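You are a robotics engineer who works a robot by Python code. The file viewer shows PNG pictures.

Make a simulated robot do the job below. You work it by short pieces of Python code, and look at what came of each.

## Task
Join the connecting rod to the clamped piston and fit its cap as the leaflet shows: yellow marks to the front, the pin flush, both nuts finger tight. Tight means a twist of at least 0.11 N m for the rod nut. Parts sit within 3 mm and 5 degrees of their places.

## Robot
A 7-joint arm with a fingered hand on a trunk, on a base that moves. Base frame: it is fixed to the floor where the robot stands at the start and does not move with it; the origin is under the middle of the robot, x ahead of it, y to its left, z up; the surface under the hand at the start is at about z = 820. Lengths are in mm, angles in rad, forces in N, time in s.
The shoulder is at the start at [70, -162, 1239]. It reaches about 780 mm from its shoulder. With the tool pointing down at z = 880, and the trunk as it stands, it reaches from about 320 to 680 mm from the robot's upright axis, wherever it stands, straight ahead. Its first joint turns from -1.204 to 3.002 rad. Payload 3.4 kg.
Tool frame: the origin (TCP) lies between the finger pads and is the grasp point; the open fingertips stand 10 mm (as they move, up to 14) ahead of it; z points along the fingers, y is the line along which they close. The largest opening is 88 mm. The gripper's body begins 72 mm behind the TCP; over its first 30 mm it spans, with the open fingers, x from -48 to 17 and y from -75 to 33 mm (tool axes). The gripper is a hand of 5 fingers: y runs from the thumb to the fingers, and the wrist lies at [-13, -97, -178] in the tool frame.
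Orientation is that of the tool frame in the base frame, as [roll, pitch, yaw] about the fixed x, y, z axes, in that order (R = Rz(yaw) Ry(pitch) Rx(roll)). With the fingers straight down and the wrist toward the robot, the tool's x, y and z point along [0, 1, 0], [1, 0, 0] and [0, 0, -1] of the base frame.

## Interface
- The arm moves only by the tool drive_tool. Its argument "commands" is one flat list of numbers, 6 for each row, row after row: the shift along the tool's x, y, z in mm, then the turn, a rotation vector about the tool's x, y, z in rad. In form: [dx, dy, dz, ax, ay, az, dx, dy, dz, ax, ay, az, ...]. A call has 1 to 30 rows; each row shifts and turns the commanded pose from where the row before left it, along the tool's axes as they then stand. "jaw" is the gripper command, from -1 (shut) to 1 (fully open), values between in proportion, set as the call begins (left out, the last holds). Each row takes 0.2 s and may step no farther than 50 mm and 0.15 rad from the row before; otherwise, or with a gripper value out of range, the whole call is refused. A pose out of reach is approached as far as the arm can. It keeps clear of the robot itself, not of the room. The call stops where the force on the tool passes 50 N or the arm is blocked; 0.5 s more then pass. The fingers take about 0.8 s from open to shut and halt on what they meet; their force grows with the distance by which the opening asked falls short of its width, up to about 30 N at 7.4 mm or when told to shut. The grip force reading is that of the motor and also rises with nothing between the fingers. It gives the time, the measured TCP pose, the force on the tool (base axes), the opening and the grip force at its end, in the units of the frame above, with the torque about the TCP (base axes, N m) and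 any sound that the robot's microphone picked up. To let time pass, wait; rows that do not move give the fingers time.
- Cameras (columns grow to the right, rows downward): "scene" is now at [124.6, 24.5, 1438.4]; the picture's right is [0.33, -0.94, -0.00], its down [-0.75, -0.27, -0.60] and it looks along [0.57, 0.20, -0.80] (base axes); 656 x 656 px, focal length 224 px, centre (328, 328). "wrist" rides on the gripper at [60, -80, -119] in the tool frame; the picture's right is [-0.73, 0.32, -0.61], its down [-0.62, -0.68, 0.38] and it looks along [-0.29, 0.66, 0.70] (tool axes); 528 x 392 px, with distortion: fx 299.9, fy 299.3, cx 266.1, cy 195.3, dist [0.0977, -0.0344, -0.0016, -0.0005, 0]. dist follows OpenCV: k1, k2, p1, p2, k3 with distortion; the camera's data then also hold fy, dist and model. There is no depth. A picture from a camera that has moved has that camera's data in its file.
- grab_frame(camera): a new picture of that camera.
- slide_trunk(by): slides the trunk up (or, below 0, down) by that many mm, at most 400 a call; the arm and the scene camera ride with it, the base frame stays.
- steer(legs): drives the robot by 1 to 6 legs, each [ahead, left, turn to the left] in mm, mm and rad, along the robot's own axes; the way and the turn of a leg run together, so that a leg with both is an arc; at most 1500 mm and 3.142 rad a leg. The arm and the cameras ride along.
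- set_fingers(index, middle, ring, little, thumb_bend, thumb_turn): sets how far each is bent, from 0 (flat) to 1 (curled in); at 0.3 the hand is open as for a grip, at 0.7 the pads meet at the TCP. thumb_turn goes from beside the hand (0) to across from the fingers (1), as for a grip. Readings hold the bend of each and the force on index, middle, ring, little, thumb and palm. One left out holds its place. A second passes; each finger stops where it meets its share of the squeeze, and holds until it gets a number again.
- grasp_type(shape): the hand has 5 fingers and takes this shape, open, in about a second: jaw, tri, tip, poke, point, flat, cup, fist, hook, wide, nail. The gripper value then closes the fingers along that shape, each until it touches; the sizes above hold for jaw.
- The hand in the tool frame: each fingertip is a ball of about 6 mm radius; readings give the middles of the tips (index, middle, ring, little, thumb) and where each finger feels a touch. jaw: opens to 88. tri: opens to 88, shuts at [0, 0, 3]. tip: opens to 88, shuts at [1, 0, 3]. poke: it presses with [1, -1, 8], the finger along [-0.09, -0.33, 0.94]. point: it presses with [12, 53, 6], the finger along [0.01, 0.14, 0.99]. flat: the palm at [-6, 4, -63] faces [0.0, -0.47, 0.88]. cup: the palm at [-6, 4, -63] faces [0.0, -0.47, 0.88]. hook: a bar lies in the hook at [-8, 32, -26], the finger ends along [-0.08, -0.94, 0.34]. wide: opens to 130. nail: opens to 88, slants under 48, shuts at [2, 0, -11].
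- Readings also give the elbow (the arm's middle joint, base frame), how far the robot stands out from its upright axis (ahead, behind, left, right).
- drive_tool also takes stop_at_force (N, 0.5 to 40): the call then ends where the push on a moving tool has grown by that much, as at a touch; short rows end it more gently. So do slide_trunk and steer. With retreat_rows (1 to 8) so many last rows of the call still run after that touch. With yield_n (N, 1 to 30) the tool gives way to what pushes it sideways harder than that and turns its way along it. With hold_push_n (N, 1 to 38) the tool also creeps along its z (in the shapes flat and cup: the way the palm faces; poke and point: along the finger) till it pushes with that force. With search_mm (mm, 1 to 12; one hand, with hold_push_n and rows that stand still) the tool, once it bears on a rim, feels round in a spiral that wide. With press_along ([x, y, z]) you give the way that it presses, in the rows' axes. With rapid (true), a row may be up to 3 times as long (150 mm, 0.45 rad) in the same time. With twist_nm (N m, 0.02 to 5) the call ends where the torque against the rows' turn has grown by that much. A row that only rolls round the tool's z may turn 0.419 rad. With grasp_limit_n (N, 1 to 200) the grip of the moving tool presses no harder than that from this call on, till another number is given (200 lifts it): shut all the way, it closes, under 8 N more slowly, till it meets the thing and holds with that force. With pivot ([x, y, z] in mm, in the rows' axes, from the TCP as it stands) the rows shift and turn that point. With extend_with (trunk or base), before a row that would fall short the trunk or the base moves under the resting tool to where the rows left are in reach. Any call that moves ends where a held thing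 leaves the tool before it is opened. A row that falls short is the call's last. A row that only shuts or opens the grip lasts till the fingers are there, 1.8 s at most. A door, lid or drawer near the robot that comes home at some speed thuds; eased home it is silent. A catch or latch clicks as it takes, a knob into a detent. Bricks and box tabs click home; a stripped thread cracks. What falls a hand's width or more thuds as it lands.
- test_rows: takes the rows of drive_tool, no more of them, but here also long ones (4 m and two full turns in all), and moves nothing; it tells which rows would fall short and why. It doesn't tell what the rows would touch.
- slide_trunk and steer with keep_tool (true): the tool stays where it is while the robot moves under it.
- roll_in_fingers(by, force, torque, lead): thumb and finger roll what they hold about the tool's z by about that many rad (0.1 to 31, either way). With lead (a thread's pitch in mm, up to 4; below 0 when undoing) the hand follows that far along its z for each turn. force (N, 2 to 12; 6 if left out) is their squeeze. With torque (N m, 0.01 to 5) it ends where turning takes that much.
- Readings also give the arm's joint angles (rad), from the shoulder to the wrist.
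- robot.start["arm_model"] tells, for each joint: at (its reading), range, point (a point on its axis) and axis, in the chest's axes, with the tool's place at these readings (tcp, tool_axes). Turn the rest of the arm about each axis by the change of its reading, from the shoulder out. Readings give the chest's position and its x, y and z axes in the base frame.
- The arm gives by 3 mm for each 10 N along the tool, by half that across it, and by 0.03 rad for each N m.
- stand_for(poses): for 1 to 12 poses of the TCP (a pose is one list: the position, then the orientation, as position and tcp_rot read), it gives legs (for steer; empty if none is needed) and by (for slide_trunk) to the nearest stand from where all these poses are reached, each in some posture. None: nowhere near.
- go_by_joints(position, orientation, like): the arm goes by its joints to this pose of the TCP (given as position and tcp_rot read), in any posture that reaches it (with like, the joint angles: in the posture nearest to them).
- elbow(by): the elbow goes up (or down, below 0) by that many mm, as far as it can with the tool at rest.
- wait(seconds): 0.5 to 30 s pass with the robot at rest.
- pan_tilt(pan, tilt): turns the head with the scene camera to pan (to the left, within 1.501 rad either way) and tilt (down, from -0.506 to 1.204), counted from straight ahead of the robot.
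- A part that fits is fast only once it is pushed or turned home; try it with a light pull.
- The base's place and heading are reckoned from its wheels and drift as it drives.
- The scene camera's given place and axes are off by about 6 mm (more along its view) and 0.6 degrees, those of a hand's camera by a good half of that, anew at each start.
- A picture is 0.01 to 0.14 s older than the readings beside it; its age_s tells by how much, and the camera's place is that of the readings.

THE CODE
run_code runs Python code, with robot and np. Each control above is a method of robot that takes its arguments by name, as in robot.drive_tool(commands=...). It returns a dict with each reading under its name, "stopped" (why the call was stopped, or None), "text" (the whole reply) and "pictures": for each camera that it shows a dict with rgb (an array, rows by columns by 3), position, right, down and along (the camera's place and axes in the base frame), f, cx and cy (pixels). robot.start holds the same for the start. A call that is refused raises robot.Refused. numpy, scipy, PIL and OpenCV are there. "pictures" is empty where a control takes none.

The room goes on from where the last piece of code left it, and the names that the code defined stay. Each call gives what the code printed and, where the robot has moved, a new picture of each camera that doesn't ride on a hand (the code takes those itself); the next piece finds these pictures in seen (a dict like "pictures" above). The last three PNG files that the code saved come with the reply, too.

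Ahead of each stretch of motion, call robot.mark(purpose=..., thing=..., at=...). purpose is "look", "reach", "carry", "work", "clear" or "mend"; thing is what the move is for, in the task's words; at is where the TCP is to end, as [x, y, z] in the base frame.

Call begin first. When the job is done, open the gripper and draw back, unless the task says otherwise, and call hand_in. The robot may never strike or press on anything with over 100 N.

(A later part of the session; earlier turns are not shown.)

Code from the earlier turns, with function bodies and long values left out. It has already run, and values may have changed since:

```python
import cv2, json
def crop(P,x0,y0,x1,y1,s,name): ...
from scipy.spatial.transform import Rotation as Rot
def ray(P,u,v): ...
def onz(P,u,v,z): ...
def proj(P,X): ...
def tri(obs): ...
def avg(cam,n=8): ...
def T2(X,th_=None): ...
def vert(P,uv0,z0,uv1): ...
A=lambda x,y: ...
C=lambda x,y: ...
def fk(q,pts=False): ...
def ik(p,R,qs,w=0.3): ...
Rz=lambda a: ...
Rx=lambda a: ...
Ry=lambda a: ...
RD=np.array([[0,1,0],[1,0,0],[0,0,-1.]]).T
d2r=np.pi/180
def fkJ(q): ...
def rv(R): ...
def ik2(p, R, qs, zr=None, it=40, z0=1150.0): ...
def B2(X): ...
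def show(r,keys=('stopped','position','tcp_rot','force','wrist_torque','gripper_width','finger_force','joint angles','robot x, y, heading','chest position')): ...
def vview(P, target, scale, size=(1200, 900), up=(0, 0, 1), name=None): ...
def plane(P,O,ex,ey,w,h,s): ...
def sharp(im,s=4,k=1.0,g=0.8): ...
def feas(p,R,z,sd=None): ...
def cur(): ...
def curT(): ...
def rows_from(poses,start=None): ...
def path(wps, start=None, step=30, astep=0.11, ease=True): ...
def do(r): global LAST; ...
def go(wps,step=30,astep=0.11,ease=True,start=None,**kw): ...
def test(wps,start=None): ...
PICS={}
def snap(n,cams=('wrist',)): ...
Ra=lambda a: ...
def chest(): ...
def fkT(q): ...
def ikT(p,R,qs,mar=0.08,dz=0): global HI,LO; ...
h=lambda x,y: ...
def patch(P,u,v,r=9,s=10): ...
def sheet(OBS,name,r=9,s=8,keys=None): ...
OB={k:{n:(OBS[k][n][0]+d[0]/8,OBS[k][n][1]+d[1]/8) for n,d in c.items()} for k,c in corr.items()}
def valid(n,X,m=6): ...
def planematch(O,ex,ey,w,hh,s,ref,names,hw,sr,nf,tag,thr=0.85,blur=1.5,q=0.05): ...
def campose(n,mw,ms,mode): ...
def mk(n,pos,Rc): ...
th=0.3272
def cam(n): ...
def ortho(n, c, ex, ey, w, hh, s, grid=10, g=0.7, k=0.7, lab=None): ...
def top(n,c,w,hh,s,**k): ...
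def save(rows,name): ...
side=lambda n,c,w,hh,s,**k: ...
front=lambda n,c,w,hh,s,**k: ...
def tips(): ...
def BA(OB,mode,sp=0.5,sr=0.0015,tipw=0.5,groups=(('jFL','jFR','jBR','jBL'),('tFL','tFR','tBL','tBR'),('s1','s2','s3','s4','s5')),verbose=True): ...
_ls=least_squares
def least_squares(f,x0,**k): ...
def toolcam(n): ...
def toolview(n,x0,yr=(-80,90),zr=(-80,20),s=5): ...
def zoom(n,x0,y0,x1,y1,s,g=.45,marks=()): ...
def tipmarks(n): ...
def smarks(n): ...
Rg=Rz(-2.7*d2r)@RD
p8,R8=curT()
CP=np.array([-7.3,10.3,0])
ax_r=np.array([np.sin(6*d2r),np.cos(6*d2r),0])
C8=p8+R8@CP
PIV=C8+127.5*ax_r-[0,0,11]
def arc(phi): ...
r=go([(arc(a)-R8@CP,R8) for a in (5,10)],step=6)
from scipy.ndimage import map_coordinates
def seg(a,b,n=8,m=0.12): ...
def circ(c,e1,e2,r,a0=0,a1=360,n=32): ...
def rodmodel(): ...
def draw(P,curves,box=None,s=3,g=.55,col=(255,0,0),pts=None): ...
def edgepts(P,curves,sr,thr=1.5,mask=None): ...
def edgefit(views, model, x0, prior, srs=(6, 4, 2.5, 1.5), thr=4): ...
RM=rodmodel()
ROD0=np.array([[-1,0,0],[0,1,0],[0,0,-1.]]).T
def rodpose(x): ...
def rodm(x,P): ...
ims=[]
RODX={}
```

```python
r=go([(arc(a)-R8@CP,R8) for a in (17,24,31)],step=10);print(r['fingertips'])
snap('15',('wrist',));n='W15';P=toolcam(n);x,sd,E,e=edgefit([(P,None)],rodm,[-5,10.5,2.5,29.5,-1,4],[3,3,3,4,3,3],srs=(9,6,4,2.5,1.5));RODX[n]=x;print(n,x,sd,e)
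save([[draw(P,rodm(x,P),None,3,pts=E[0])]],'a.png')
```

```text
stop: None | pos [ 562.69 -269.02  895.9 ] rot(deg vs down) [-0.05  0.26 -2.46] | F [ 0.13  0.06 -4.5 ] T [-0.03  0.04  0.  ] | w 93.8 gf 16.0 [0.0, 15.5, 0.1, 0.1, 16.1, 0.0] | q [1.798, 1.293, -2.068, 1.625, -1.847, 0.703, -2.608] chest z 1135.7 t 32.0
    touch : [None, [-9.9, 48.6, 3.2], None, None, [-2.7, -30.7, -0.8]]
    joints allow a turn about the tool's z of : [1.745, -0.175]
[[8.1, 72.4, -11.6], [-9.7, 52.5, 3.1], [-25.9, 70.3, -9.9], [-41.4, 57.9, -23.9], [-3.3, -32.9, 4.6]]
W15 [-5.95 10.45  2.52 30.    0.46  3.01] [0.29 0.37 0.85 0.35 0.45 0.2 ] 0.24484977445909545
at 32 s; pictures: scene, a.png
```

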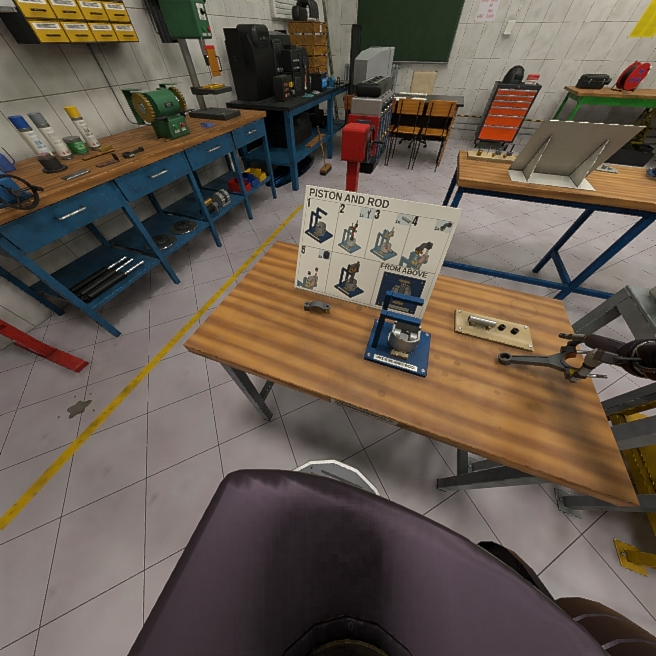

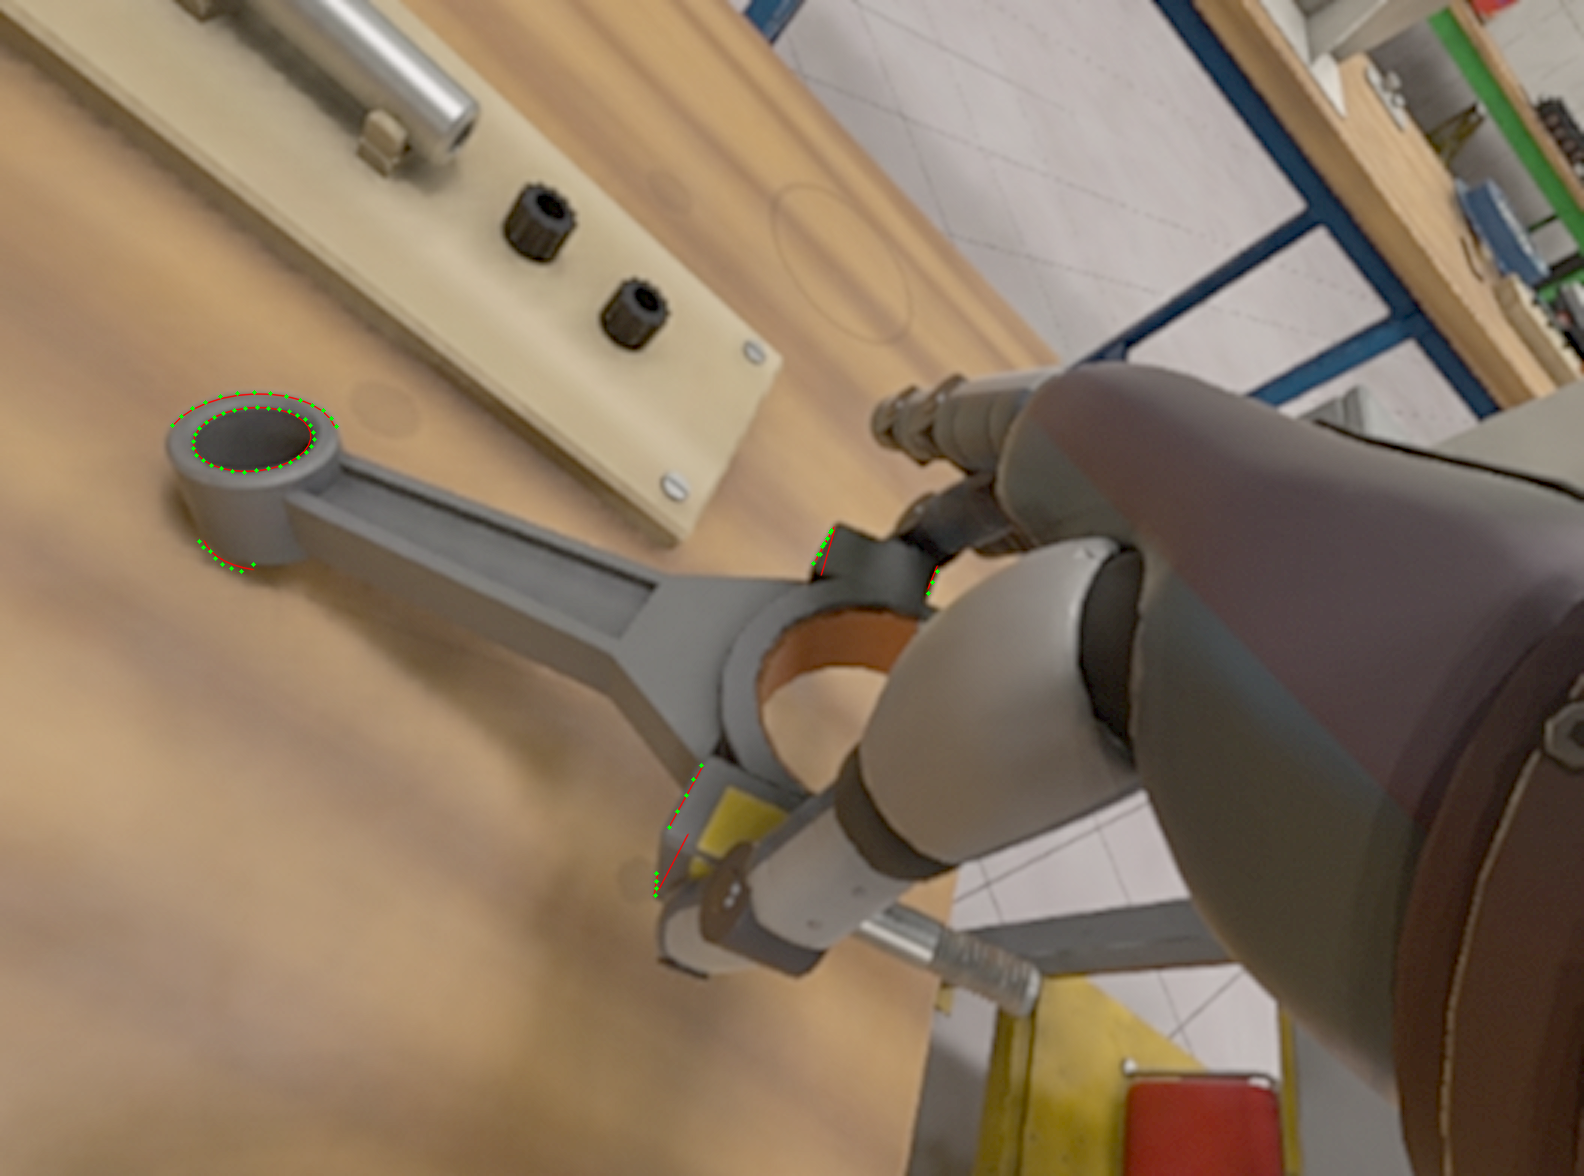

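```python
r=do(robot.set_fingers(ring=0,little=0));print(r['fingertips'])
if min(r['finger forces'][1],r['finger forces'][4])>10:
    r=go([(arc(a)-R8@CP,R8) for a in (39,47)],step=10);print(r['fingertips'])
snap('16',('wrist','scene'));n='W16';P=toolcam(n)
RM=RM[:5]+RM[6:]
x,sd,E,e=edgefit([(P,None)],rodm,[-5.8,10.5,2.5,46,0,3.3],[3,3,3,4,3,3],srs=(9,6,4,2.5,1.5));RODX[n]=x;print(n,x,sd,e)
save([[draw(P,rodm(x,P),None,3,pts=E[0])]],'a.png')
```

```text
stop: None | pos [ 562.51 -268.64  895.5 ] rot(deg vs down) [ 0.29 -0.04 -2.35] | F [ 0.25 -0.19 -2.9 ] T [-0.08  0.05 -0.03] | w 94.9 gf 16.1 [0.1, 16.4, 0.0, 0.0, 16.5, 0.1] | q [1.796, 1.297, -2.068, 1.628, -1.852, 0.696, -2.602] chest z 1135.7 t 32.9
    mean force : [0.07, 0.09, -4.14]
    touch : [None, [-10.0, 49.9, 3.7], None, None, [-3.8, -29.8, -7.1]]
[[8.1, 72.4, -11.6], [-9.7, 52.5, 3.1], [-28.1, 82.0, -20.6], [-43.5, 63.5, -29.1], [-4.3, -35.1, 3.0]]
stop: None | pos [ 567.28 -239.32  921.8 ] rot(deg vs down) [ 0.29  0.09 -2.23] | F [-0.54 -0.66 -3.5 ] T [-0.02  0.05  0.03] | w 94.7 gf 17.6 [0.1, 17.6, 0.0, 0.0, 17.4, 0.0] | q [1.841, 1.272, -2.032, 1.702, -1.885, 0.799, -2.515] chest z 1135.7 t 34.4
    touch : [None, [-10.2, 50.3, 3.1], None, None, [-5.2, -29.5, -8.6]]
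    joints allow a turn about the tool's z of : [1.571, -0.175]
[[8.1, 72.4, -11.6], [-9.6, 52.9, 2.6], [-28.1, 82.0, -20.6], [-45.3, 65.4, -32.2], [-4.3, -35.1, 3.0]]
W16 [-10.72   9.98   8.78  44.01   0.22   0.16] [0.43 0.39 0.82 0.34 0.46 0.35] 0.3919172500863337
at 34 s; pictures: scene, a.png
```

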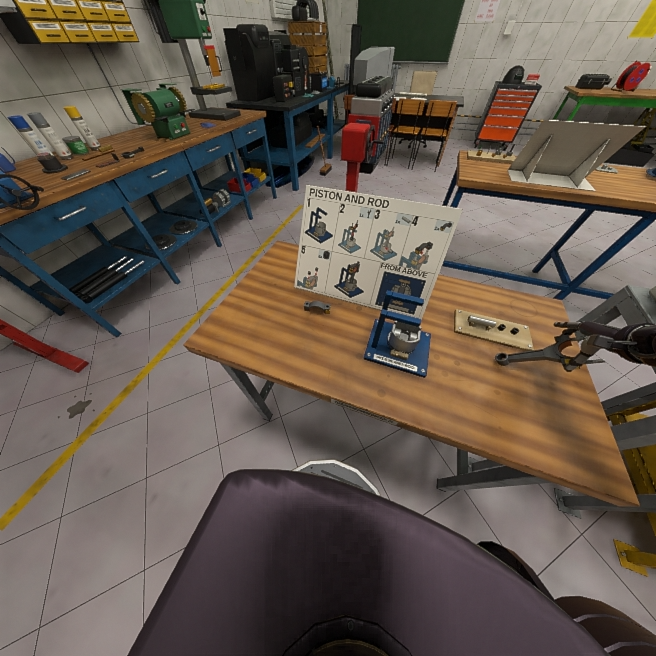

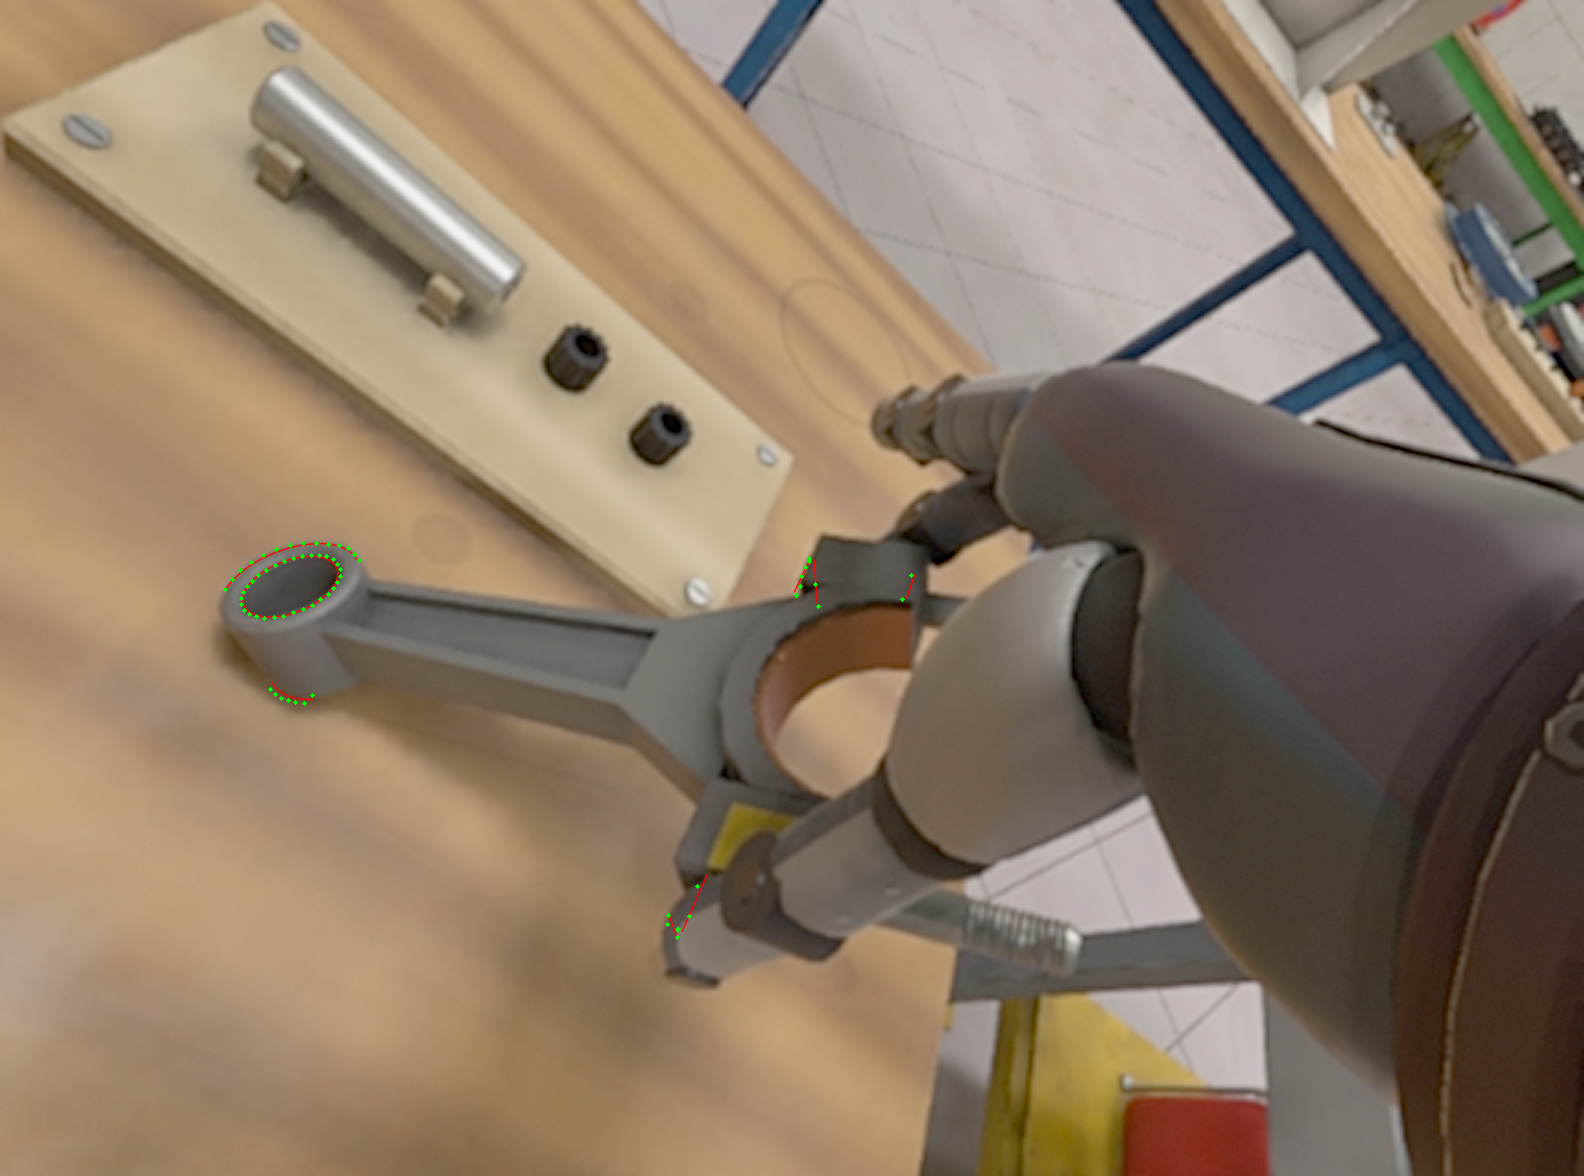

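```python
def cylsil(a,b,r,campos,n=6):
    a,b=np.array(a,float),np.array(b,float);d=(b-a)/np.linalg.norm(b-a);c=campos-a;c-=d*(c@d);D=np.linalg.norm(c);e1=c/D;e2=np.cross(d,e1);ca=r/D;sa=np.sqrt(1-ca*ca)
    return [seg(a+r*(ca*e1+s*sa*e2),b+r*(ca*e1+s*sa*e2),n,0) for s in(1,-1)]
G0=dict(t=11,ts=11,ri=9.3,ro=13.6,hs=7.5,w1=7.3,w2=10.7,w3=22,a0=105.2,a1=128,W=39.7,ws=31.5,rs=3.9,at=163,Rb=21.5,a2=78)
def rodcurves(g,cp):
    t,ts,hs=g['t'],g['ts'],g['hs'];X,Y=(1,0,0),(0,1,0);a2=g['a2']
    M=[circ((0,0,ts),X,Y,g['ri']),circ((0,0,ts-.5),X,Y,g['ro'],60,190,14),circ((0,0,-ts+.5),X,Y,g['ro'],265,300,6)]
    for s,z in((1,hs),(-1,hs),(-1,-hs)):
        M+=[seg((14,s*g['w1'],z),(a2,s*g['w2'],z),14),seg((a2,s*g['w2'],z),(100,s*g['w3'],z),6,.15)]
    M+=[seg((g['a0'],g['W'],t),(g['a0'],26,t),5),seg((g['a0'],g['W'],t),(g['a0']+10,g['W'],t),4),seg((g['a1'],g['W'],t),(g['a1'],31,t),3),seg((g['a0'],-g['W'],t),(g['a0'],-25,t),5)]
    M+=cylsil((g['a1']+19,-g['ws'],0),(g['at']-3,-g['ws'],0),g['rs'],cp)
    M+=[circ((g['a1'],0,-t),X,Y,g['Rb'],125,175,8),circ((g['a1'],0,t),X,Y,g['Rb'],120,200,10)]
    return M
def rodm(x,P,g=None):
    t,R=rodpose(x);return [c@R.T+t for c in rodcurves(g or G0,R.T@(P['position']-t))]
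gk=list(G0);names=['W12','W13','W14','W15','W16']
init={'W12':[3.5,6.3,8.3,0,0,-4.1],'W13':[-5.3,11.5,1,0,0,3.5],'W14':[-5.2,10.5,2,9,0,3.5],'W15':[-5.9,10.5,2.5,30,0,3.2],'W16':[-6.5,10.5,2.5,46,0,3]}
views=[(dict(toolcam(n),id=i),None) for i,n in enumerate(names)]
def jm(x,P):
    g=dict(zip(gk,x[:len(gk)]));i=len(gk)+6*P['id'];return rodm(x[i:i+6],P,g)
x0=np.r_[[G0[k] for k in gk],np.concatenate([init[n] for n in names])]
pri=np.r_[[.5,.5,.5,.5,1.5,1,1,2,1,1,.5,1,.3,.01,1.5,2],[3,3,.7,.2,.2,3],[3,3,.7,.2,.2,3],[3,3,3,3,3,3]*3]
x,sd,E,e=edgefit(views,jm,x0,pri,srs=(8,5,3,2,1.5,1.5))
G1=dict(zip(gk,x[:len(gk)]));print({k:round(float(v),1) for k,v in G1.items()},e);print(x[len(gk):].reshape(-1,6));print(sd[len(gk):].reshape(-1,6))
for i,n in enumerate(names):RODX[n]=x[len(gk)+6*i:len(gk)+6*i+6]
save([[draw(views[i][0],jm(x,views[i][0]),(30,10,370,360),2+0,pts=E[i]) for i in (0,1,3)]],'b.png')
save([[draw(views[4][0],jm(x,views[4][0]),(40,150,400,350),4,pts=E[4])]],'a.png')
```

```text
{'t': 9.4, 'ts': 12.6, 'ri': 9.5, 'ro': 9.9, 'hs': 7.3, 'w1': 6.7, 'w2': 9.6, 'w3': 20.9, 'a0': 104.3, 'a1': 128.3, 'W': 42.5, 'ws': 31.6, 'rs': 3.8, 'at': 163.0, 'Rb': 23.0, 'a2': 78.9} 0.2186204640763068
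[[ 1.76  5.73  8.65  0.07  0.98 -4.14]
 [-6.16 10.02  0.44  0.32  0.1   3.51]
 [-6.   10.04  1.63  9.27 -0.05  4.01]
 [-6.81 10.55  3.23 30.22  0.01  2.69]
 [-9.77 11.43  4.3  45.88  0.86 -0.91]]
[[0.23 0.33 0.5  0.14 0.27 0.11]
 [0.2  0.41 0.49 0.17 0.18 0.13]
 [0.22 0.42 0.59 0.18 0.27 0.14]
 [0.2  0.42 0.75 0.16 0.23 0.16]
 [0.25 0.44 0.89 0.19 0.19 0.24]]
at 34 s; pictures: a.png
```

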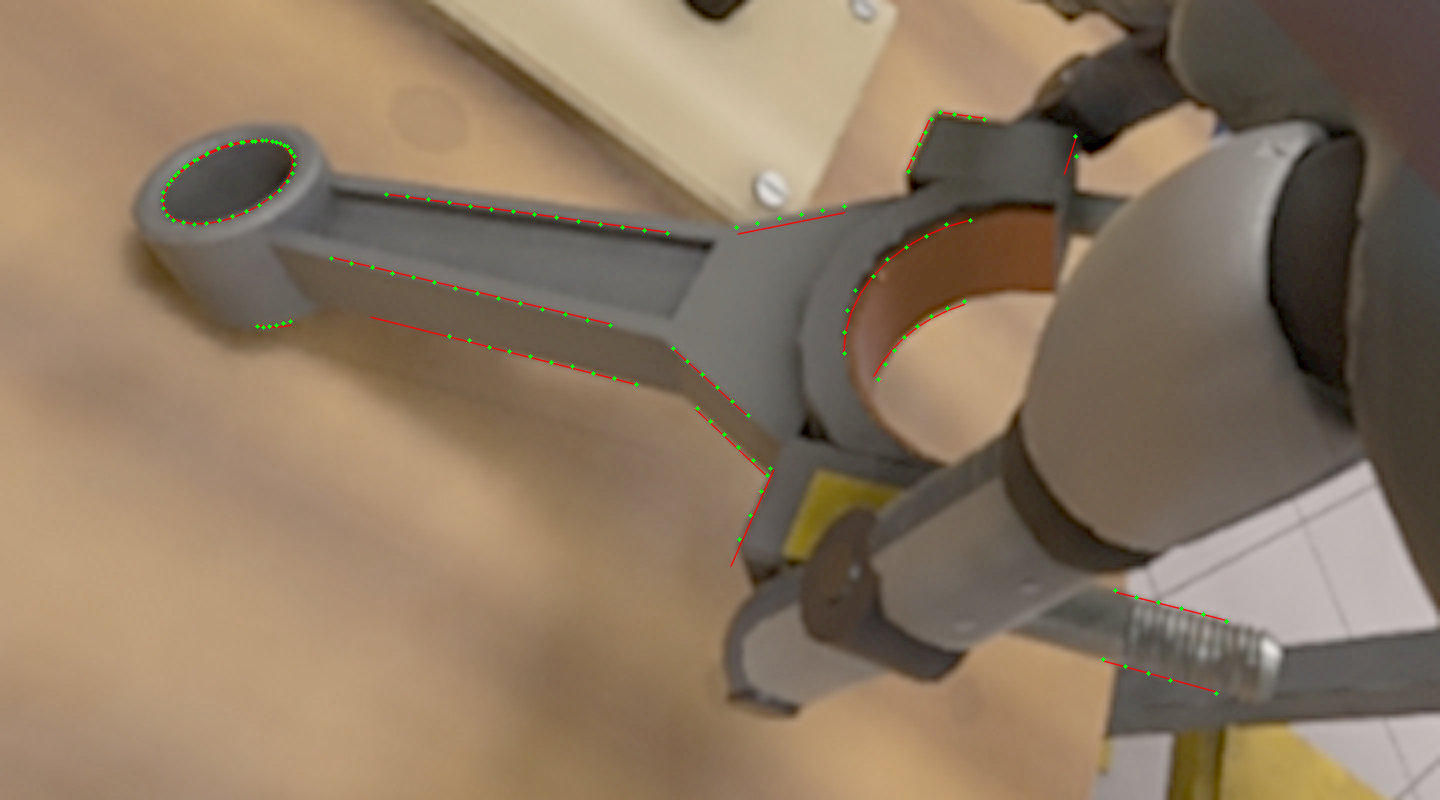

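```python
def rodcurves(g,cp):
    t,ts,hs=g['t'],g['ts'],g['hs'];X,Y=(1,0,0),(0,1,0);a2=g['a2']
    M=[circ((0,0,ts),X,Y,g['ri'])]
    M+=[seg((16,g['w1']-g['fl'],hs),(a2,g['w2']-g['fl'],hs),14)]
    for s,z in((-1,hs),(-1,-hs)):
        M+=[seg((14,s*g['w1'],z),(a2,s*g['w2'],z),14),seg((a2,s*g['w2'],z),(100,s*g['w3'],z),6,.15)]
    M+=[seg((a2,g['w2'],hs),(100,g['w3'],hs),6,.15)]
    M+=[seg((g['a0'],g['W'],t),(g['a0'],26,t),5),seg((g['a0'],g['W'],t),(g['a0']+10,g['W'],t),4),seg((g['a0'],-g['W'],t),(g['a0'],-25,t),5)]
    M+=cylsil((g['a1']+19,-g['ws'],0),(g['at']-3,-g['ws'],0),g['rs'],cp)
    M+=[circ((g['a1'],0,-t),X,Y,g['Rb'],125,175,8)]
    if g.get('fine',0): M+=[circ((0,0,ts-.5),X,Y,g['ro'],70,190,14),circ((0,0,-ts+.5),X,Y,g['ro'],265,300,6)]
    return M
G0=dict(t=11,ts=11,ri=9.4,ro=13.8,hs=7.3,w1=7.6,w2=10.7,w3=22,fl=2.6,a0=105.2,a1=128,W=39.7,ws=31.5,rs=3.9,at=163,Rb=22,a2=78.5);gk=list(G0)
FINE=0
def jm(x,P):
    g=dict(zip(gk,x[:len(gk)]),fine=FINE);i=len(gk)+6*P['id'];return rodm(x[i:i+6],P,g)
init['W16']=[-8.5,10.5,3.5,45.8,.5,0.3];init['W12']=[1.8,5.7,8.6,0,0,-4.1]
x0=np.r_[[G0[k] for k in gk],np.concatenate([init[n] for n in names])]
pri=np.r_[[.15,.15,.3,.2,.5,.5,.5,1,.5,.4,.3,.15,.5,.2,.01,1,1],[3,3,.7,.1,.1,3],[3,3,.7,.1,.1,3],[3,3,3,3,3,3]*3]
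x,sd,E,e=edgefit(views,jm,x0,pri,srs=(4,3,2,1.5));FINE=1
x,sd,E,e=edgefit(views,jm,x,pri,srs=(1.5,1.5))
G1=dict(zip(gk,x[:len(gk)]));print({k:round(float(v),1) for k,v in G1.items()},e);print(x[len(gk):].reshape(-1,6));print(sd[len(gk):].reshape(-1,6))
for i,n in enumerate(names):RODX[n]=x[len(gk)+6*i:len(gk)+6*i+6]
save([[draw(views[4][0],jm(x,views[4][0]),(40,150,400,350),4,pts=E[4])]],'a.png')
for n in names:
    t,R=rodpose(RODX[n]);p,Rh=PICS[n]['tcp'];p,Rh=Rz(-th)@p,Rz(-th)@Rh;Rr=Rh@R;c=p+Rh@t
    print(n,'small end',c,'lowest z',c[2]-11*abs(Rr[2,2])-13.7*np.sqrt(1-Rr[2,2]**2),'width axis',Rr[:,1]*57.3)
RUP=np.array([[0,0,1],[1,0,0],[0,1,0.]]).T
def hand_for(rod_small,Rrod,xr):
    t,R=rodpose(xr);Rh=Rrod@R.T;return np.array(rod_small,float)-Rh@t,Rh
xr=RODX['W16'];t,R=rodpose(xr);p,Rh=curT();c0=p+Rh@t;Rr0=Rh@R
def slerp(A,B,f):return A@Rot.from_rotvec(f*Rot.from_matrix(A.T@B).as_rotvec()).as_matrix()
wp=[]
for f,dz in((.25,.3),(.5,1),(.75,4)):
    Rr=slerp(Rr0,RUP,f);c=c0.copy();c[2]=820.8+11*abs(Rr[2,2])+13.7*np.sqrt(1-Rr[2,2]**2)+dz;c[1]-=8*f;wp.append(hand_for(c,Rr,xr))
wp+=[hand_for(c,RUP,xr) for c in((570,-165,862),(545,-70,908),(539.7,10,917),(539.7,86,915),(539.7,86,869))]
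for a,b in wp:print(a,np.degrees(Rot.from_matrix(b@RD.T).as_rotvec()))
test(wp)
```

```text
{'t': 9.7, 'ts': 9.8, 'ri': 9.5, 'ro': 14.2, 'hs': 6.8, 'w1': 8.2, 'w2': 11.0, 'w3': 21.9, 'fl': 3.2, 'a0': 103.8, 'a1': 128.4, 'W': 39.9, 'ws': 32.0, 'rs': 3.7, 'at': 163.0, 'Rb': 23.2, 'a2': 79.7} 0.12692940196523692
[[ 2.44  6.64  7.33 -0.    0.04 -4.  ]
 [-5.82  9.94 -1.39  0.09 -0.03  3.84]
 [-5.4   9.06 -1.2   9.3   0.66  4.58]
 [-5.69  9.15 -0.57 30.19  0.65  3.41]
 [-8.68 10.31  0.58 45.37  1.32 -0.49]]
[[0.14 0.22 0.31 0.08 0.09 0.07]
 [0.12 0.26 0.29 0.08 0.09 0.07]
 [0.14 0.29 0.4  0.16 0.21 0.13]
 [0.17 0.29 0.49 0.16 0.19 0.16]
 [0.16 0.28 0.54 0.13 0.15 0.16]]
W12 small end [ 574.92 -181.6   832.67] lowest z 821.6474118199396 width axis [56.77 -7.78  0.11]
W13 small end [ 583.59 -181.06  833.61] lowest z 822.5639863377967 width axis [56.98 -6.07 -0.13]
W14 small end [ 584.48 -177.63  835.08] lowest z 822.0001513045926 width axis [56.87 -6.91 -0.92]
W15 small end [ 580.97 -174.81  837.68] lowest z 821.2748120129629 width axis [56.99 -5.86 -0.91]
W16 small end [ 577.7  -166.03  838.62] lowest z 821.1562168263592 width axis [57.26 -1.73 -1.41]
[ 567.64 -223.81  934.44] [-10.94  -0.3   -1.68]
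[ 567.8  -206.17  943.52] [-22.17  -0.68  -1.12]
[ 567.73 -187.14  950.25] [-33.4   -1.06  -0.54]
[ 559.76 -158.52  972.69] [-44.63  -1.45   0.05]
[ 534.76  -63.52 1018.69] [-44.63  -1.45   0.05]
[ 529.46   16.48 1027.69] [-44.63  -1.45   0.05]
[ 529.46   92.48 1025.69] [-44.63  -1.45   0.05]
[529.46  92.48 979.69] [-44.63  -1.45   0.05]
every row is in reach
fingertips at the last pose, as now bent (base frame): [[537.0, 294.0, 984.0], [526.0, 265.0, 986.0], [551.0, 278.0, 1015.0], [536.0, 269.0, 1035.0], [441.0, 240.0, 980.0]]
at 34 s; pictures: scene, a.png
```

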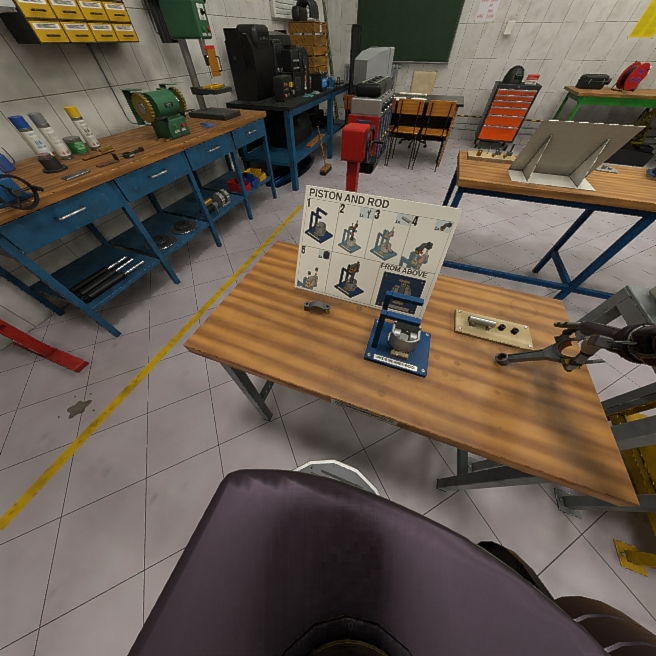

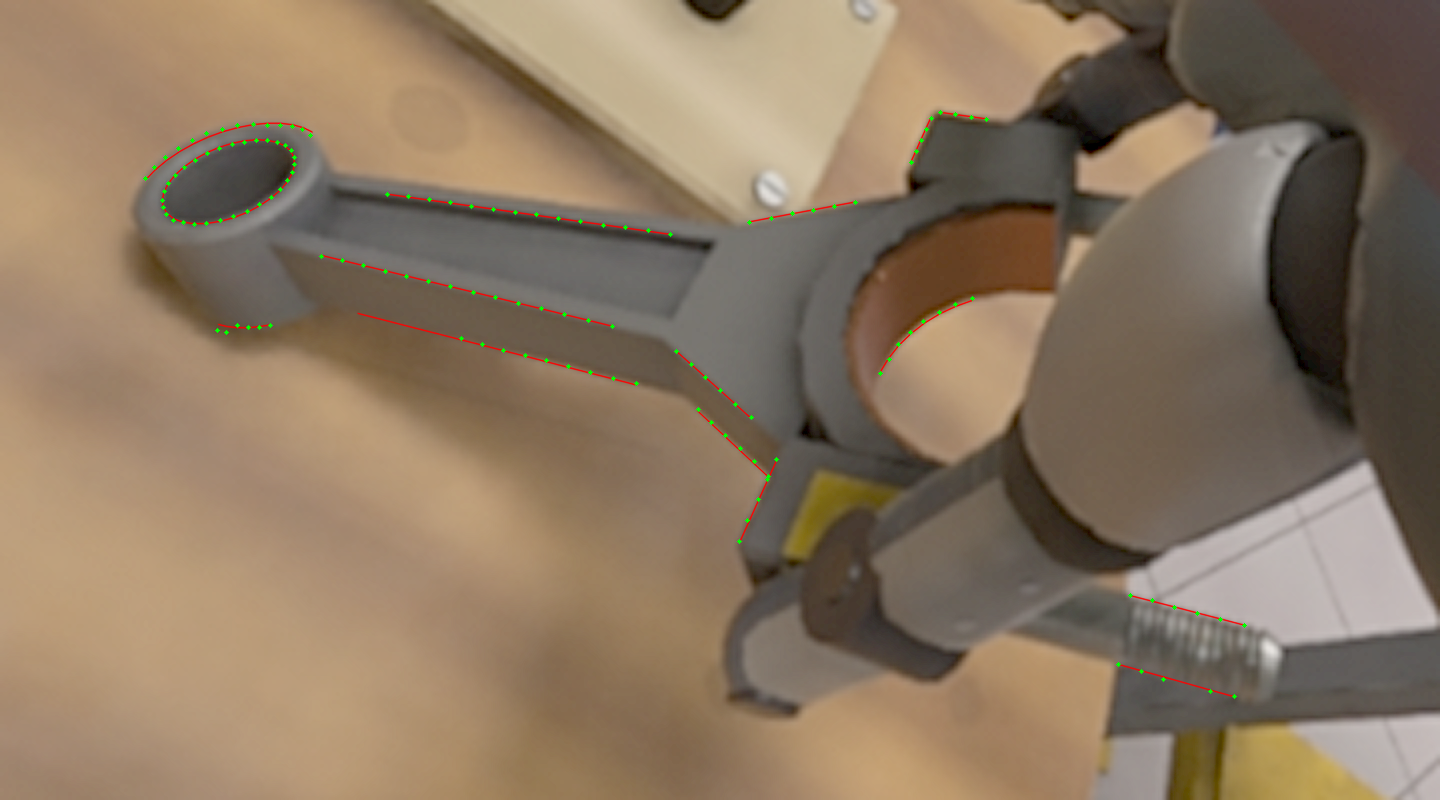

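```python
G1['fine']=1
r=go(wp[:5]+[hand_for((539.7,-5,917),RUP,xr)],step=20,astep=0.08);print(r['fingertips'])
def rodfit(n,x0,srs=(5,3,2,1.5)):
    P=toolcam(n);gg=dict(G1,fine=0)
    x,sd,E,e=edgefit([(P,None)],lambda x,P:rodm(x,P,gg),x0,[2,2,2,4,3,3],srs=srs)
    x,sd,E,e=edgefit([(P,None)],lambda x,P:rodm(x,P,G1),x,[2,2,2,4,3,3],srs=(1.5,));RODX[n]=x
    t,R=rodpose(x);p,Rh=PICS[n]['tcp'];p,Rh=Rz(-th)@p,Rz(-th)@Rh
    print(n,x,'sd',sd,round(e,2),'| small end',p+Rh@t,'boss centre',p+Rh@x[:3],'rot err deg',np.degrees(Rot.from_matrix(Rh@R@RUP.T).as_rotvec()))
    return x,draw(P,rodm(x,P,G1),None,3,pts=E[0])
snap('17',('wrist','scene'));x,im=rodfit('W17',RODX['W16']);save([[im]],'a.png')
```

```text
stop: None | pos [ 530.42    0.24 1027.7 ] rot(deg vs down) [-44.57  -1.01   0.41] | F [-1.24 -0.53 -5.8 ] T [ 0.02  0.07 -0.03] | w 94.8 gf 18.0 [0.0, 17.4, 0.0, 0.1, 17.5, 0.0] | q [2.388, 0.11, -2.459, 2.023, -1.78, 1.332, -1.71] chest z 1135.7 t 38.7
    touch : [None, [-9.3, 50.4, 3.4], None, None, [-3.5, -29.3, -8.7]]
    joints allow a turn about the tool's z of : [0.349, -0.873]
[[8.1, 72.4, -11.6], [-8.9, 52.8, 2.7], [-28.1, 82.0, -20.6], [-45.3, 65.4, -32.2], [-2.2, -34.8, 4.1]]
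W17 [-10.58  13.53   4.11  42.21  -2.19  -5.72] sd [0.24 0.35 0.63 0.21 0.32 0.27] 0.72 | small end [539.85  -3.58 916.02] boss centre [ 544.02  -10.   1032.37] rot err deg [3.27 1.88 6.31]
at 39 s; pictures: scene, a.png
```

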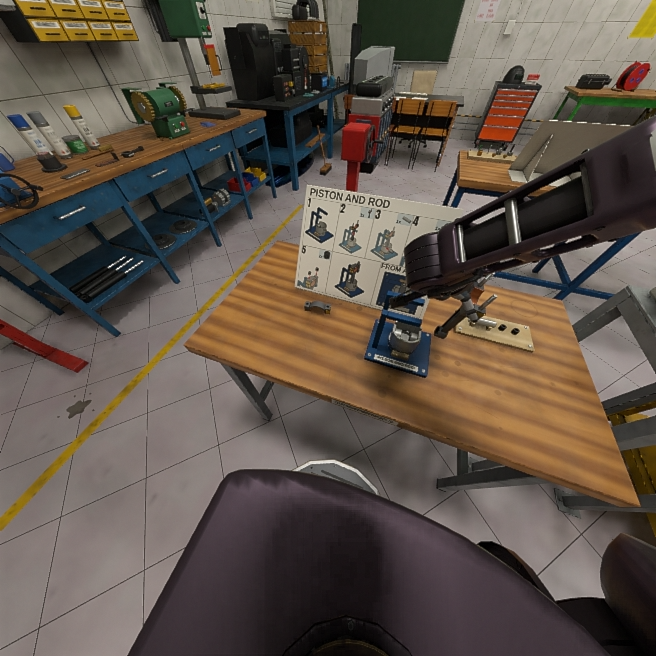

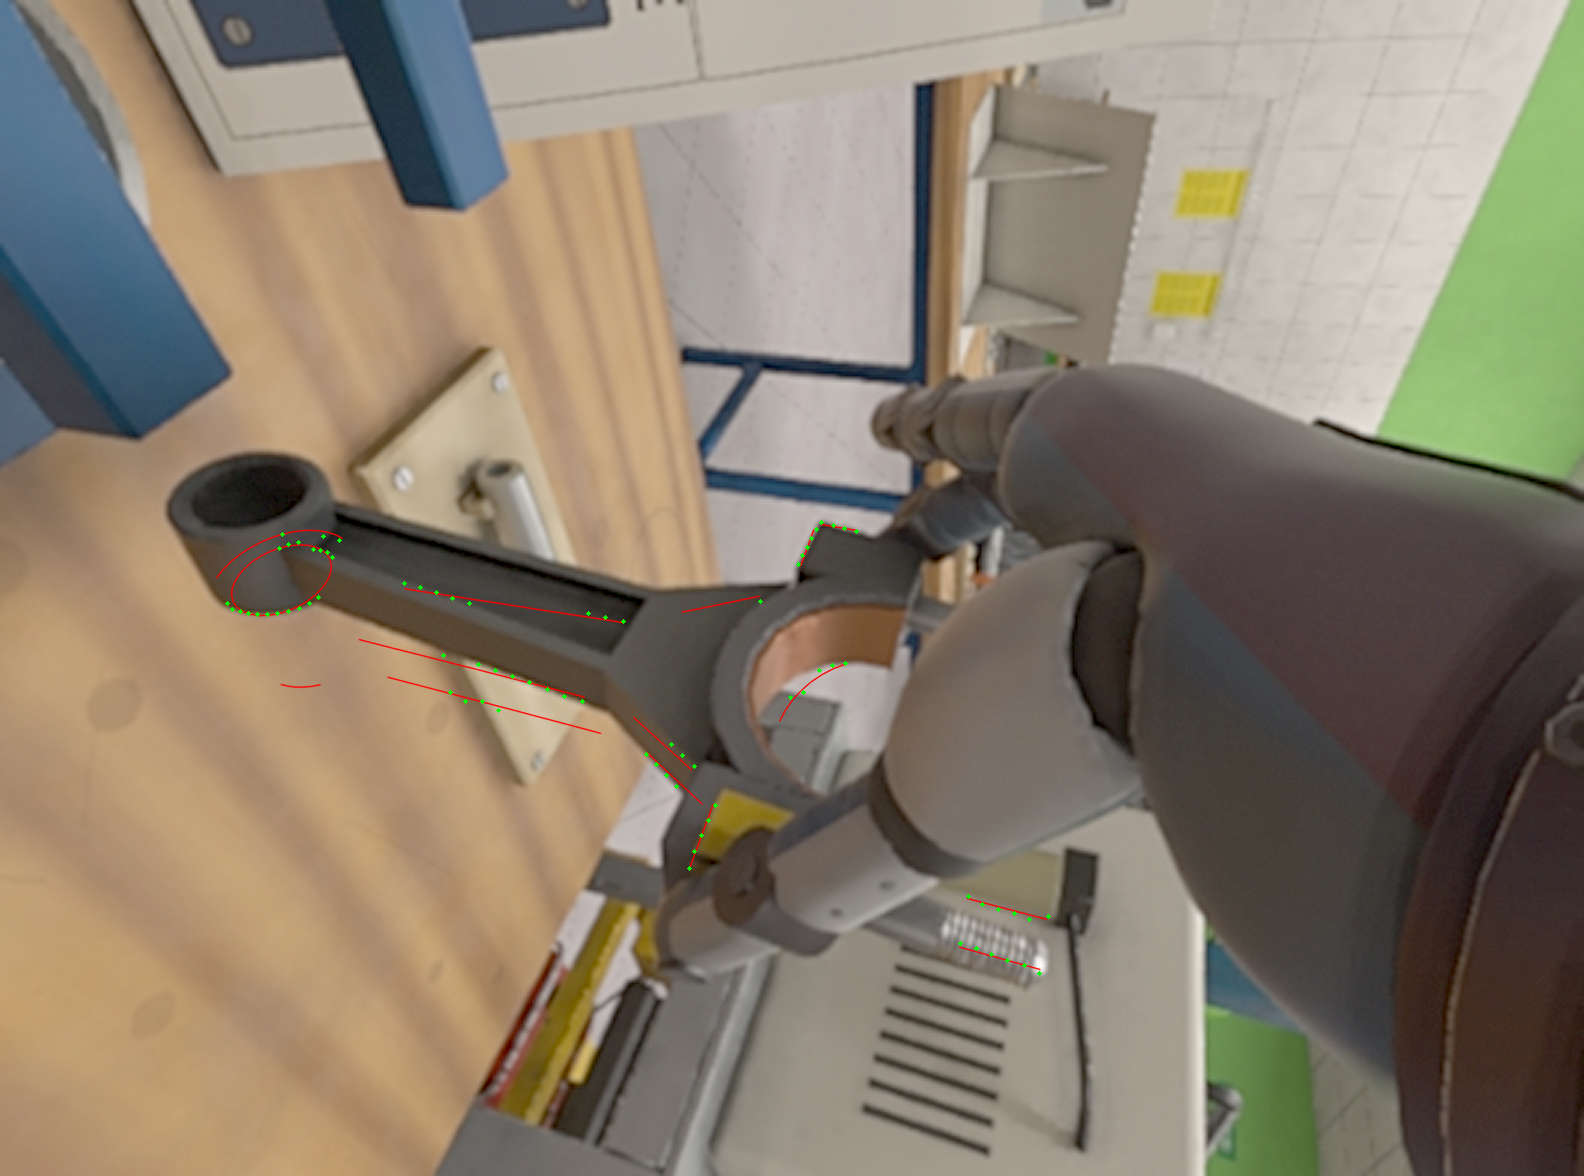

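```python
def rodinit(n,uv_small):
    P=toolcam(n)
    def f(x):
        t,R=rodpose(x);return np.r_[proj(P,t+R@[0,0,9.8])[0]-uv_small,(x-RODX['W16'])/[1,1,1,30,2,2]*.5]
    return _ls(f,RODX['W16']).x
x0=rodinit('W17',(245/3-.33,497/3-.33));print(x0)
x,im=rodfit('W17',x0);save([[im]],'a.png')
```

```text
[-8.63 10.25  0.6  32.99  1.53 -0.87]
W17 [-5.91 10.53  1.85 35.07  0.65  0.56] sd [0.13 0.21 0.33 0.13 0.18 0.15] 0.25 | small end [542.39  15.83 915.98] boss centre [ 540.98   -5.13 1030.67] rot err deg [10.36 -0.69 -0.05]
at 39 s; pictures: a.png
```

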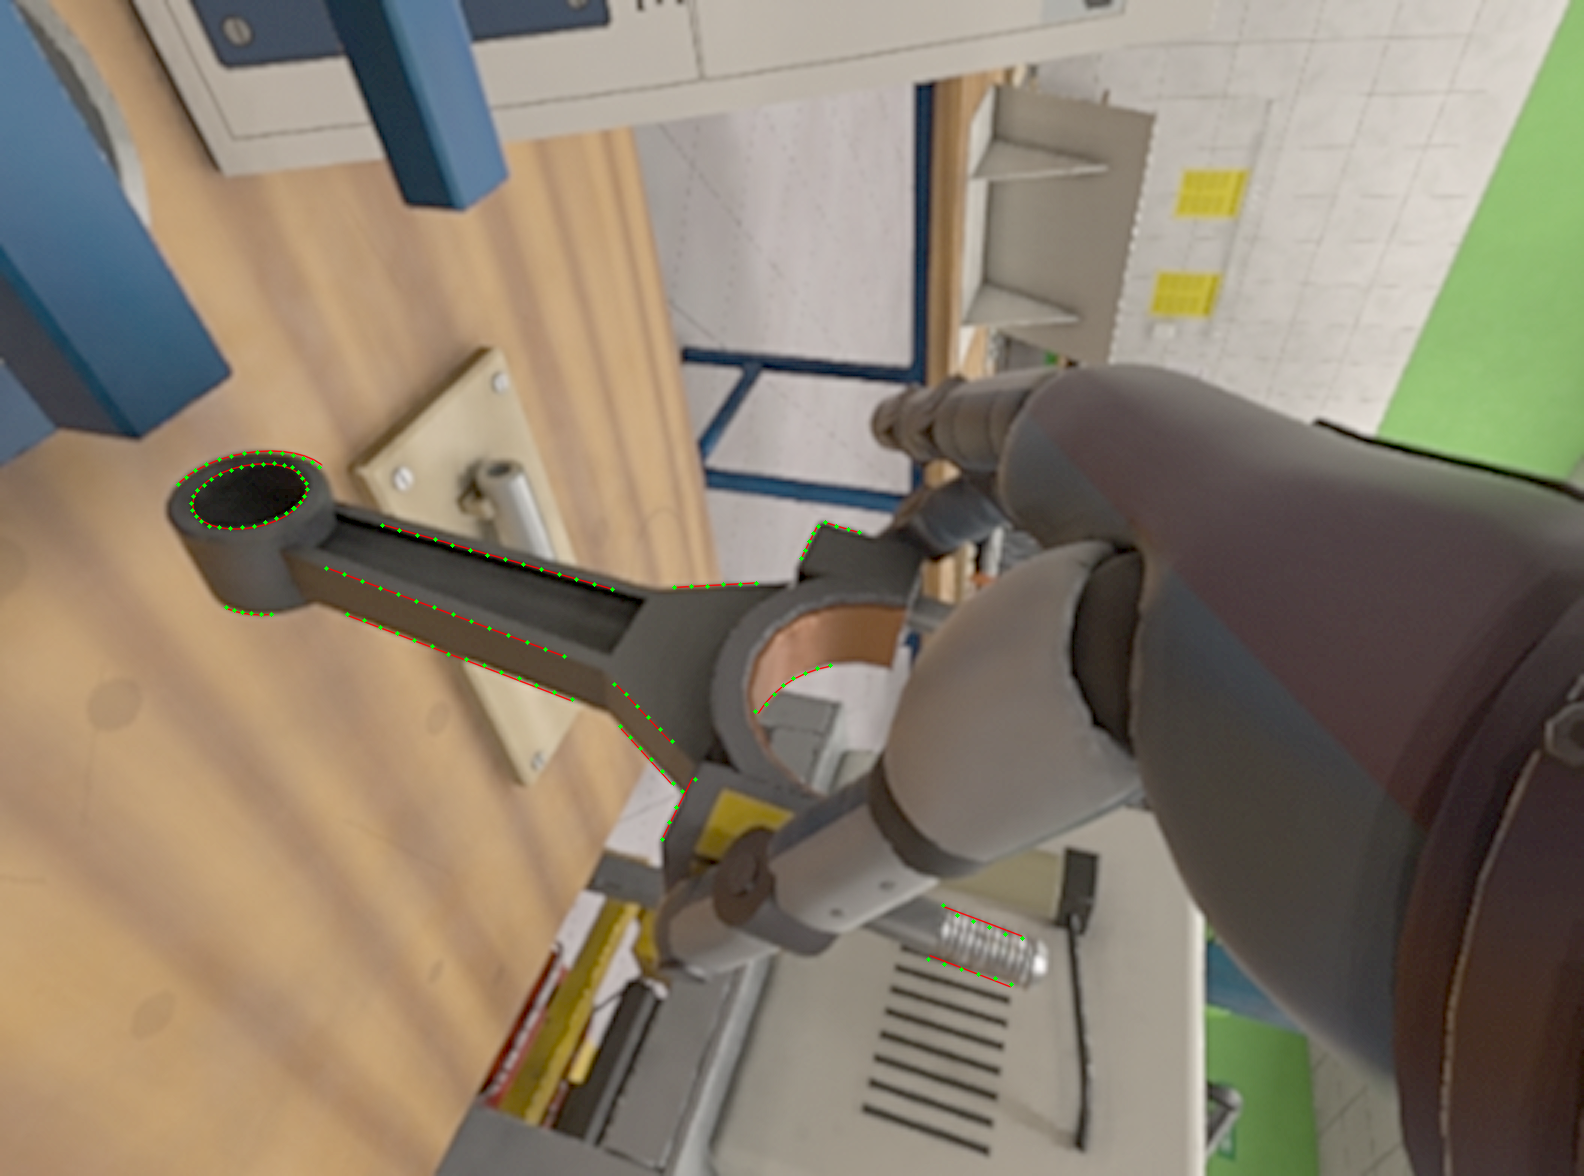

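```python
t3=lambda x,y:((x+.5)/3-.5,(y+.5)/3-.5)
OB['tFL'].update(W17=t3(402,478),W16=t3(88,131));OB['tBL'].update(W17=t3(502,383),W16=t3(282,36));OB['tFR'].update(W17=t3(538,762),W16=t3(698,591),W15=t3(674,486),W13=h(500,188));OB['tBR'].update(W16=t3(767,454),W15=t3(754,351),W13=h(555.5,101))
OB['lBR']['W17']=t3(237,31);OB['s3']['W17']=t3(153,1015);OB['s2']['W17']=t3(115,705);OB['s4'].update(W17=t3(437,716),W16=t3(442,540),W15=t3(385,409))
sheet({k:{n:v for n,v in OB[k].items() if n in('W13','W15','W16','W17')} for k in('tFL','tBL','tFR','tBR','lBR','s2','s3','s4')},'a.png',r=14,s=5)
MPRI=dict(mean=np.array([0,-5.5,-3.5]),sd=np.array([4,1,1]))
x,CAMS2,XP2=BA(OB,'tcp',tipw=0.3)
for k in ('jFL','jFR','jBR','jBL','tFL','tBL','tFR','tBR','s1','s3'):print(k,T2(XP2[k]),end=' ')
print()
xg,_,XPg=BA(OB,'given',tipw=0.3)
for k in ('jFL','jFR','jBR','jBL','tFL','tBL','tFR','tBR','s1','s3'):print(k,T2(XPg[k]),end=' ')
P=PICS['W17'];p,R=P['tcp'];print(R.T@(P['position']-p))
```

```text
tcp cost 46.20313103439764 ({'S0': 0.13, 'S1': 0.09, 'S2': 0.1, 'S4': 0.07, 'S5': 0.08, 'W0': 0.17, 'W1': 0.09, 'W13': 0.06, 'W15': 0.12, 'W16': 0.21, 'W17': 0.24, 'W2': 0.07, 'W3': 0.09, 'W4': 0.07, 'W5': 0.11, 'W7': 0.08, 'W8': 0.16}, [array([-2.71,  2.45]), array([ 2.99, -4.38])])
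wrist mount (tool axes) [-0.51 -4.55 -2.49] [-0.22  0.37 -0.12] sd [0.7  0.74 0.77] scene [ -6.65   1.96 -11.22] [ 0.34 -0.12 -0.41] base0 [ 0.62 -0.03  0.  ]
S0 [-0.1   0.04  0.04] [0.02 0.01 0.01] | S1 [ 0.01 -0.07 -0.  ] [-0.02 -0.   -0.01] | S2 [ 0.11 -0.03 -0.09] [0.01 0.01 0.02] | S4 [-0.08  0.11  0.09] [-0.01 -0.02 -0.  ] | S5 [ 0.04 -0.02 -0.02] [ 0.   -0.   -0.01] | W0 [ 0.1  -0.04 -0.19] [0.01 0.   0.01] | W1 [-0.24  0.19  0.1 ] [-0.01  0.02  0.04] | W13 [-0.24  0.04 -0.39] [-0.01  0.05  0.  ] | W15 [0.2  0.55 0.28] [ 0.06 -0.03  0.05] | W16 [ 0.55 -0.71 -0.03] [-0.06 -0.05 -0.17] | W17 [ 0.32 -0.14  0.17] [-0.06 -0.06  0.02] | W2 [ 0.12 -0.13 -0.42] [-0.02  0.02 -0.04] | W3 [-0.1   0.02  0.27] [ 0.05  0.01 -0.02] | W4 [-0.18  0.03 -0.03] [-0.01  0.02  0.02] | W5 [-0.65 -0.03  0.05] [0.02 0.04 0.04] | W7 [0.35 0.38 0.19] [ 0.04 -0.04  0.04] | W8 [-0.21 -0.21 -0.03] [-0.04  0.    0.02] | 
jFL [476.39 158.95 835.94] jFR [476.27  20.71 835.92] jBR [594.39  20.66 835.93] jBL [594.63 159.08 835.94] tFL [652.06 -66.03 833.04] tBL [719.9  -66.12 833.15] tFR [ 652.05 -244.27  832.99] tBR [ 720.16 -244.07  833.04] s1 [540.37 -13.68 819.92] s3 [ 488.42 -157.36  819.97] 
given cost 50.23488643397362 ({'S0': 0.15, 'S1': 0.09, 'S2': 0.11, 'S4': 0.07, 'S5': 0.08, 'W0': 0.17, 'W1': 0.1, 'W13': 0.12, 'W15': 0.1, 'W16': 0.23, 'W17': 0.26, 'W2': 0.07, 'W3': 0.09, 'W4': 0.1, 'W5': 0.12, 'W7': 0.13, 'W8': 0.18}, [array([-3.1 ,  2.84]), array([ 2.95, -4.08])])
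wrist mount (tool axes) [-0.48 -4.6  -2.93] [-0.18  0.37  0.03] sd [0.7  0.74 0.77] scene [ -5.9    0.11 -12.24] [ 0.37 -0.11 -0.33] base0 [1.7  1.02 0.01]
S0 [-0.22 -0.12 -0.04] [-0.03  0.06 -0.03] | S1 [ 0.03 -0.03  0.01] [-0.01 -0.02 -0.  ] | S2 [ 0.13  0.03 -0.08] [0.03 0.   0.03] | S4 [-0.08  0.14  0.13] [ 0.02 -0.03 -0.  ] | S5 [ 0.06  0.04 -0.01] [ 0.02 -0.01  0.  ] | W0 [0.23 0.12 0.02] [ 0.05 -0.07  0.02] | W1 [0.23 0.09 0.11] [-0.   -0.05 -0.05] | W13 [-0.26  0.41 -0.4 ] [0.01 0.07 0.04] | W15 [0.15 0.05 0.24] [ 0.01 -0.03  0.01] | W16 [0.1  0.2  0.12] [ 0.05 -0.01 -0.08] | W17 [0.44 0.07 0.17] [-0.03 -0.03  0.04] | W2 [-0.12 -0.03 -0.43] [0.01 0.07 0.  ] | W3 [-0.35 -0.28 -0.56] [-0.05  0.14 -0.01] | W4 [-0.43 -0.22  0.28] [-0.03 -0.    0.01] | W5 [-0.29 -0.44  0.24] [-0.03 -0.04 -0.01] | W7 [ 0.65 -0.25  0.05] [-0.02 -0.05 -0.01] | W8 [-0.27  0.21  0.15] [-0.01 -0.    0.05] | 
jFL [478.38 158.93 837.04] jFR [478.12  20.38 836.99] jBR [596.41  20.22 837.01] jBL [596.91 158.88 837.02] tFL [653.97 -66.65 834.12] tBL [721.97 -66.84 834.24] tFR [ 653.63 -244.99  834.02] tBR [ 721.88 -244.94  834.14] s1 [542.2  -14.06 821.1 ] s3 [ 489.94 -157.57  821.14] [  58.7   -79.32 -118.86]
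at 39 s; pictures: a.png
```

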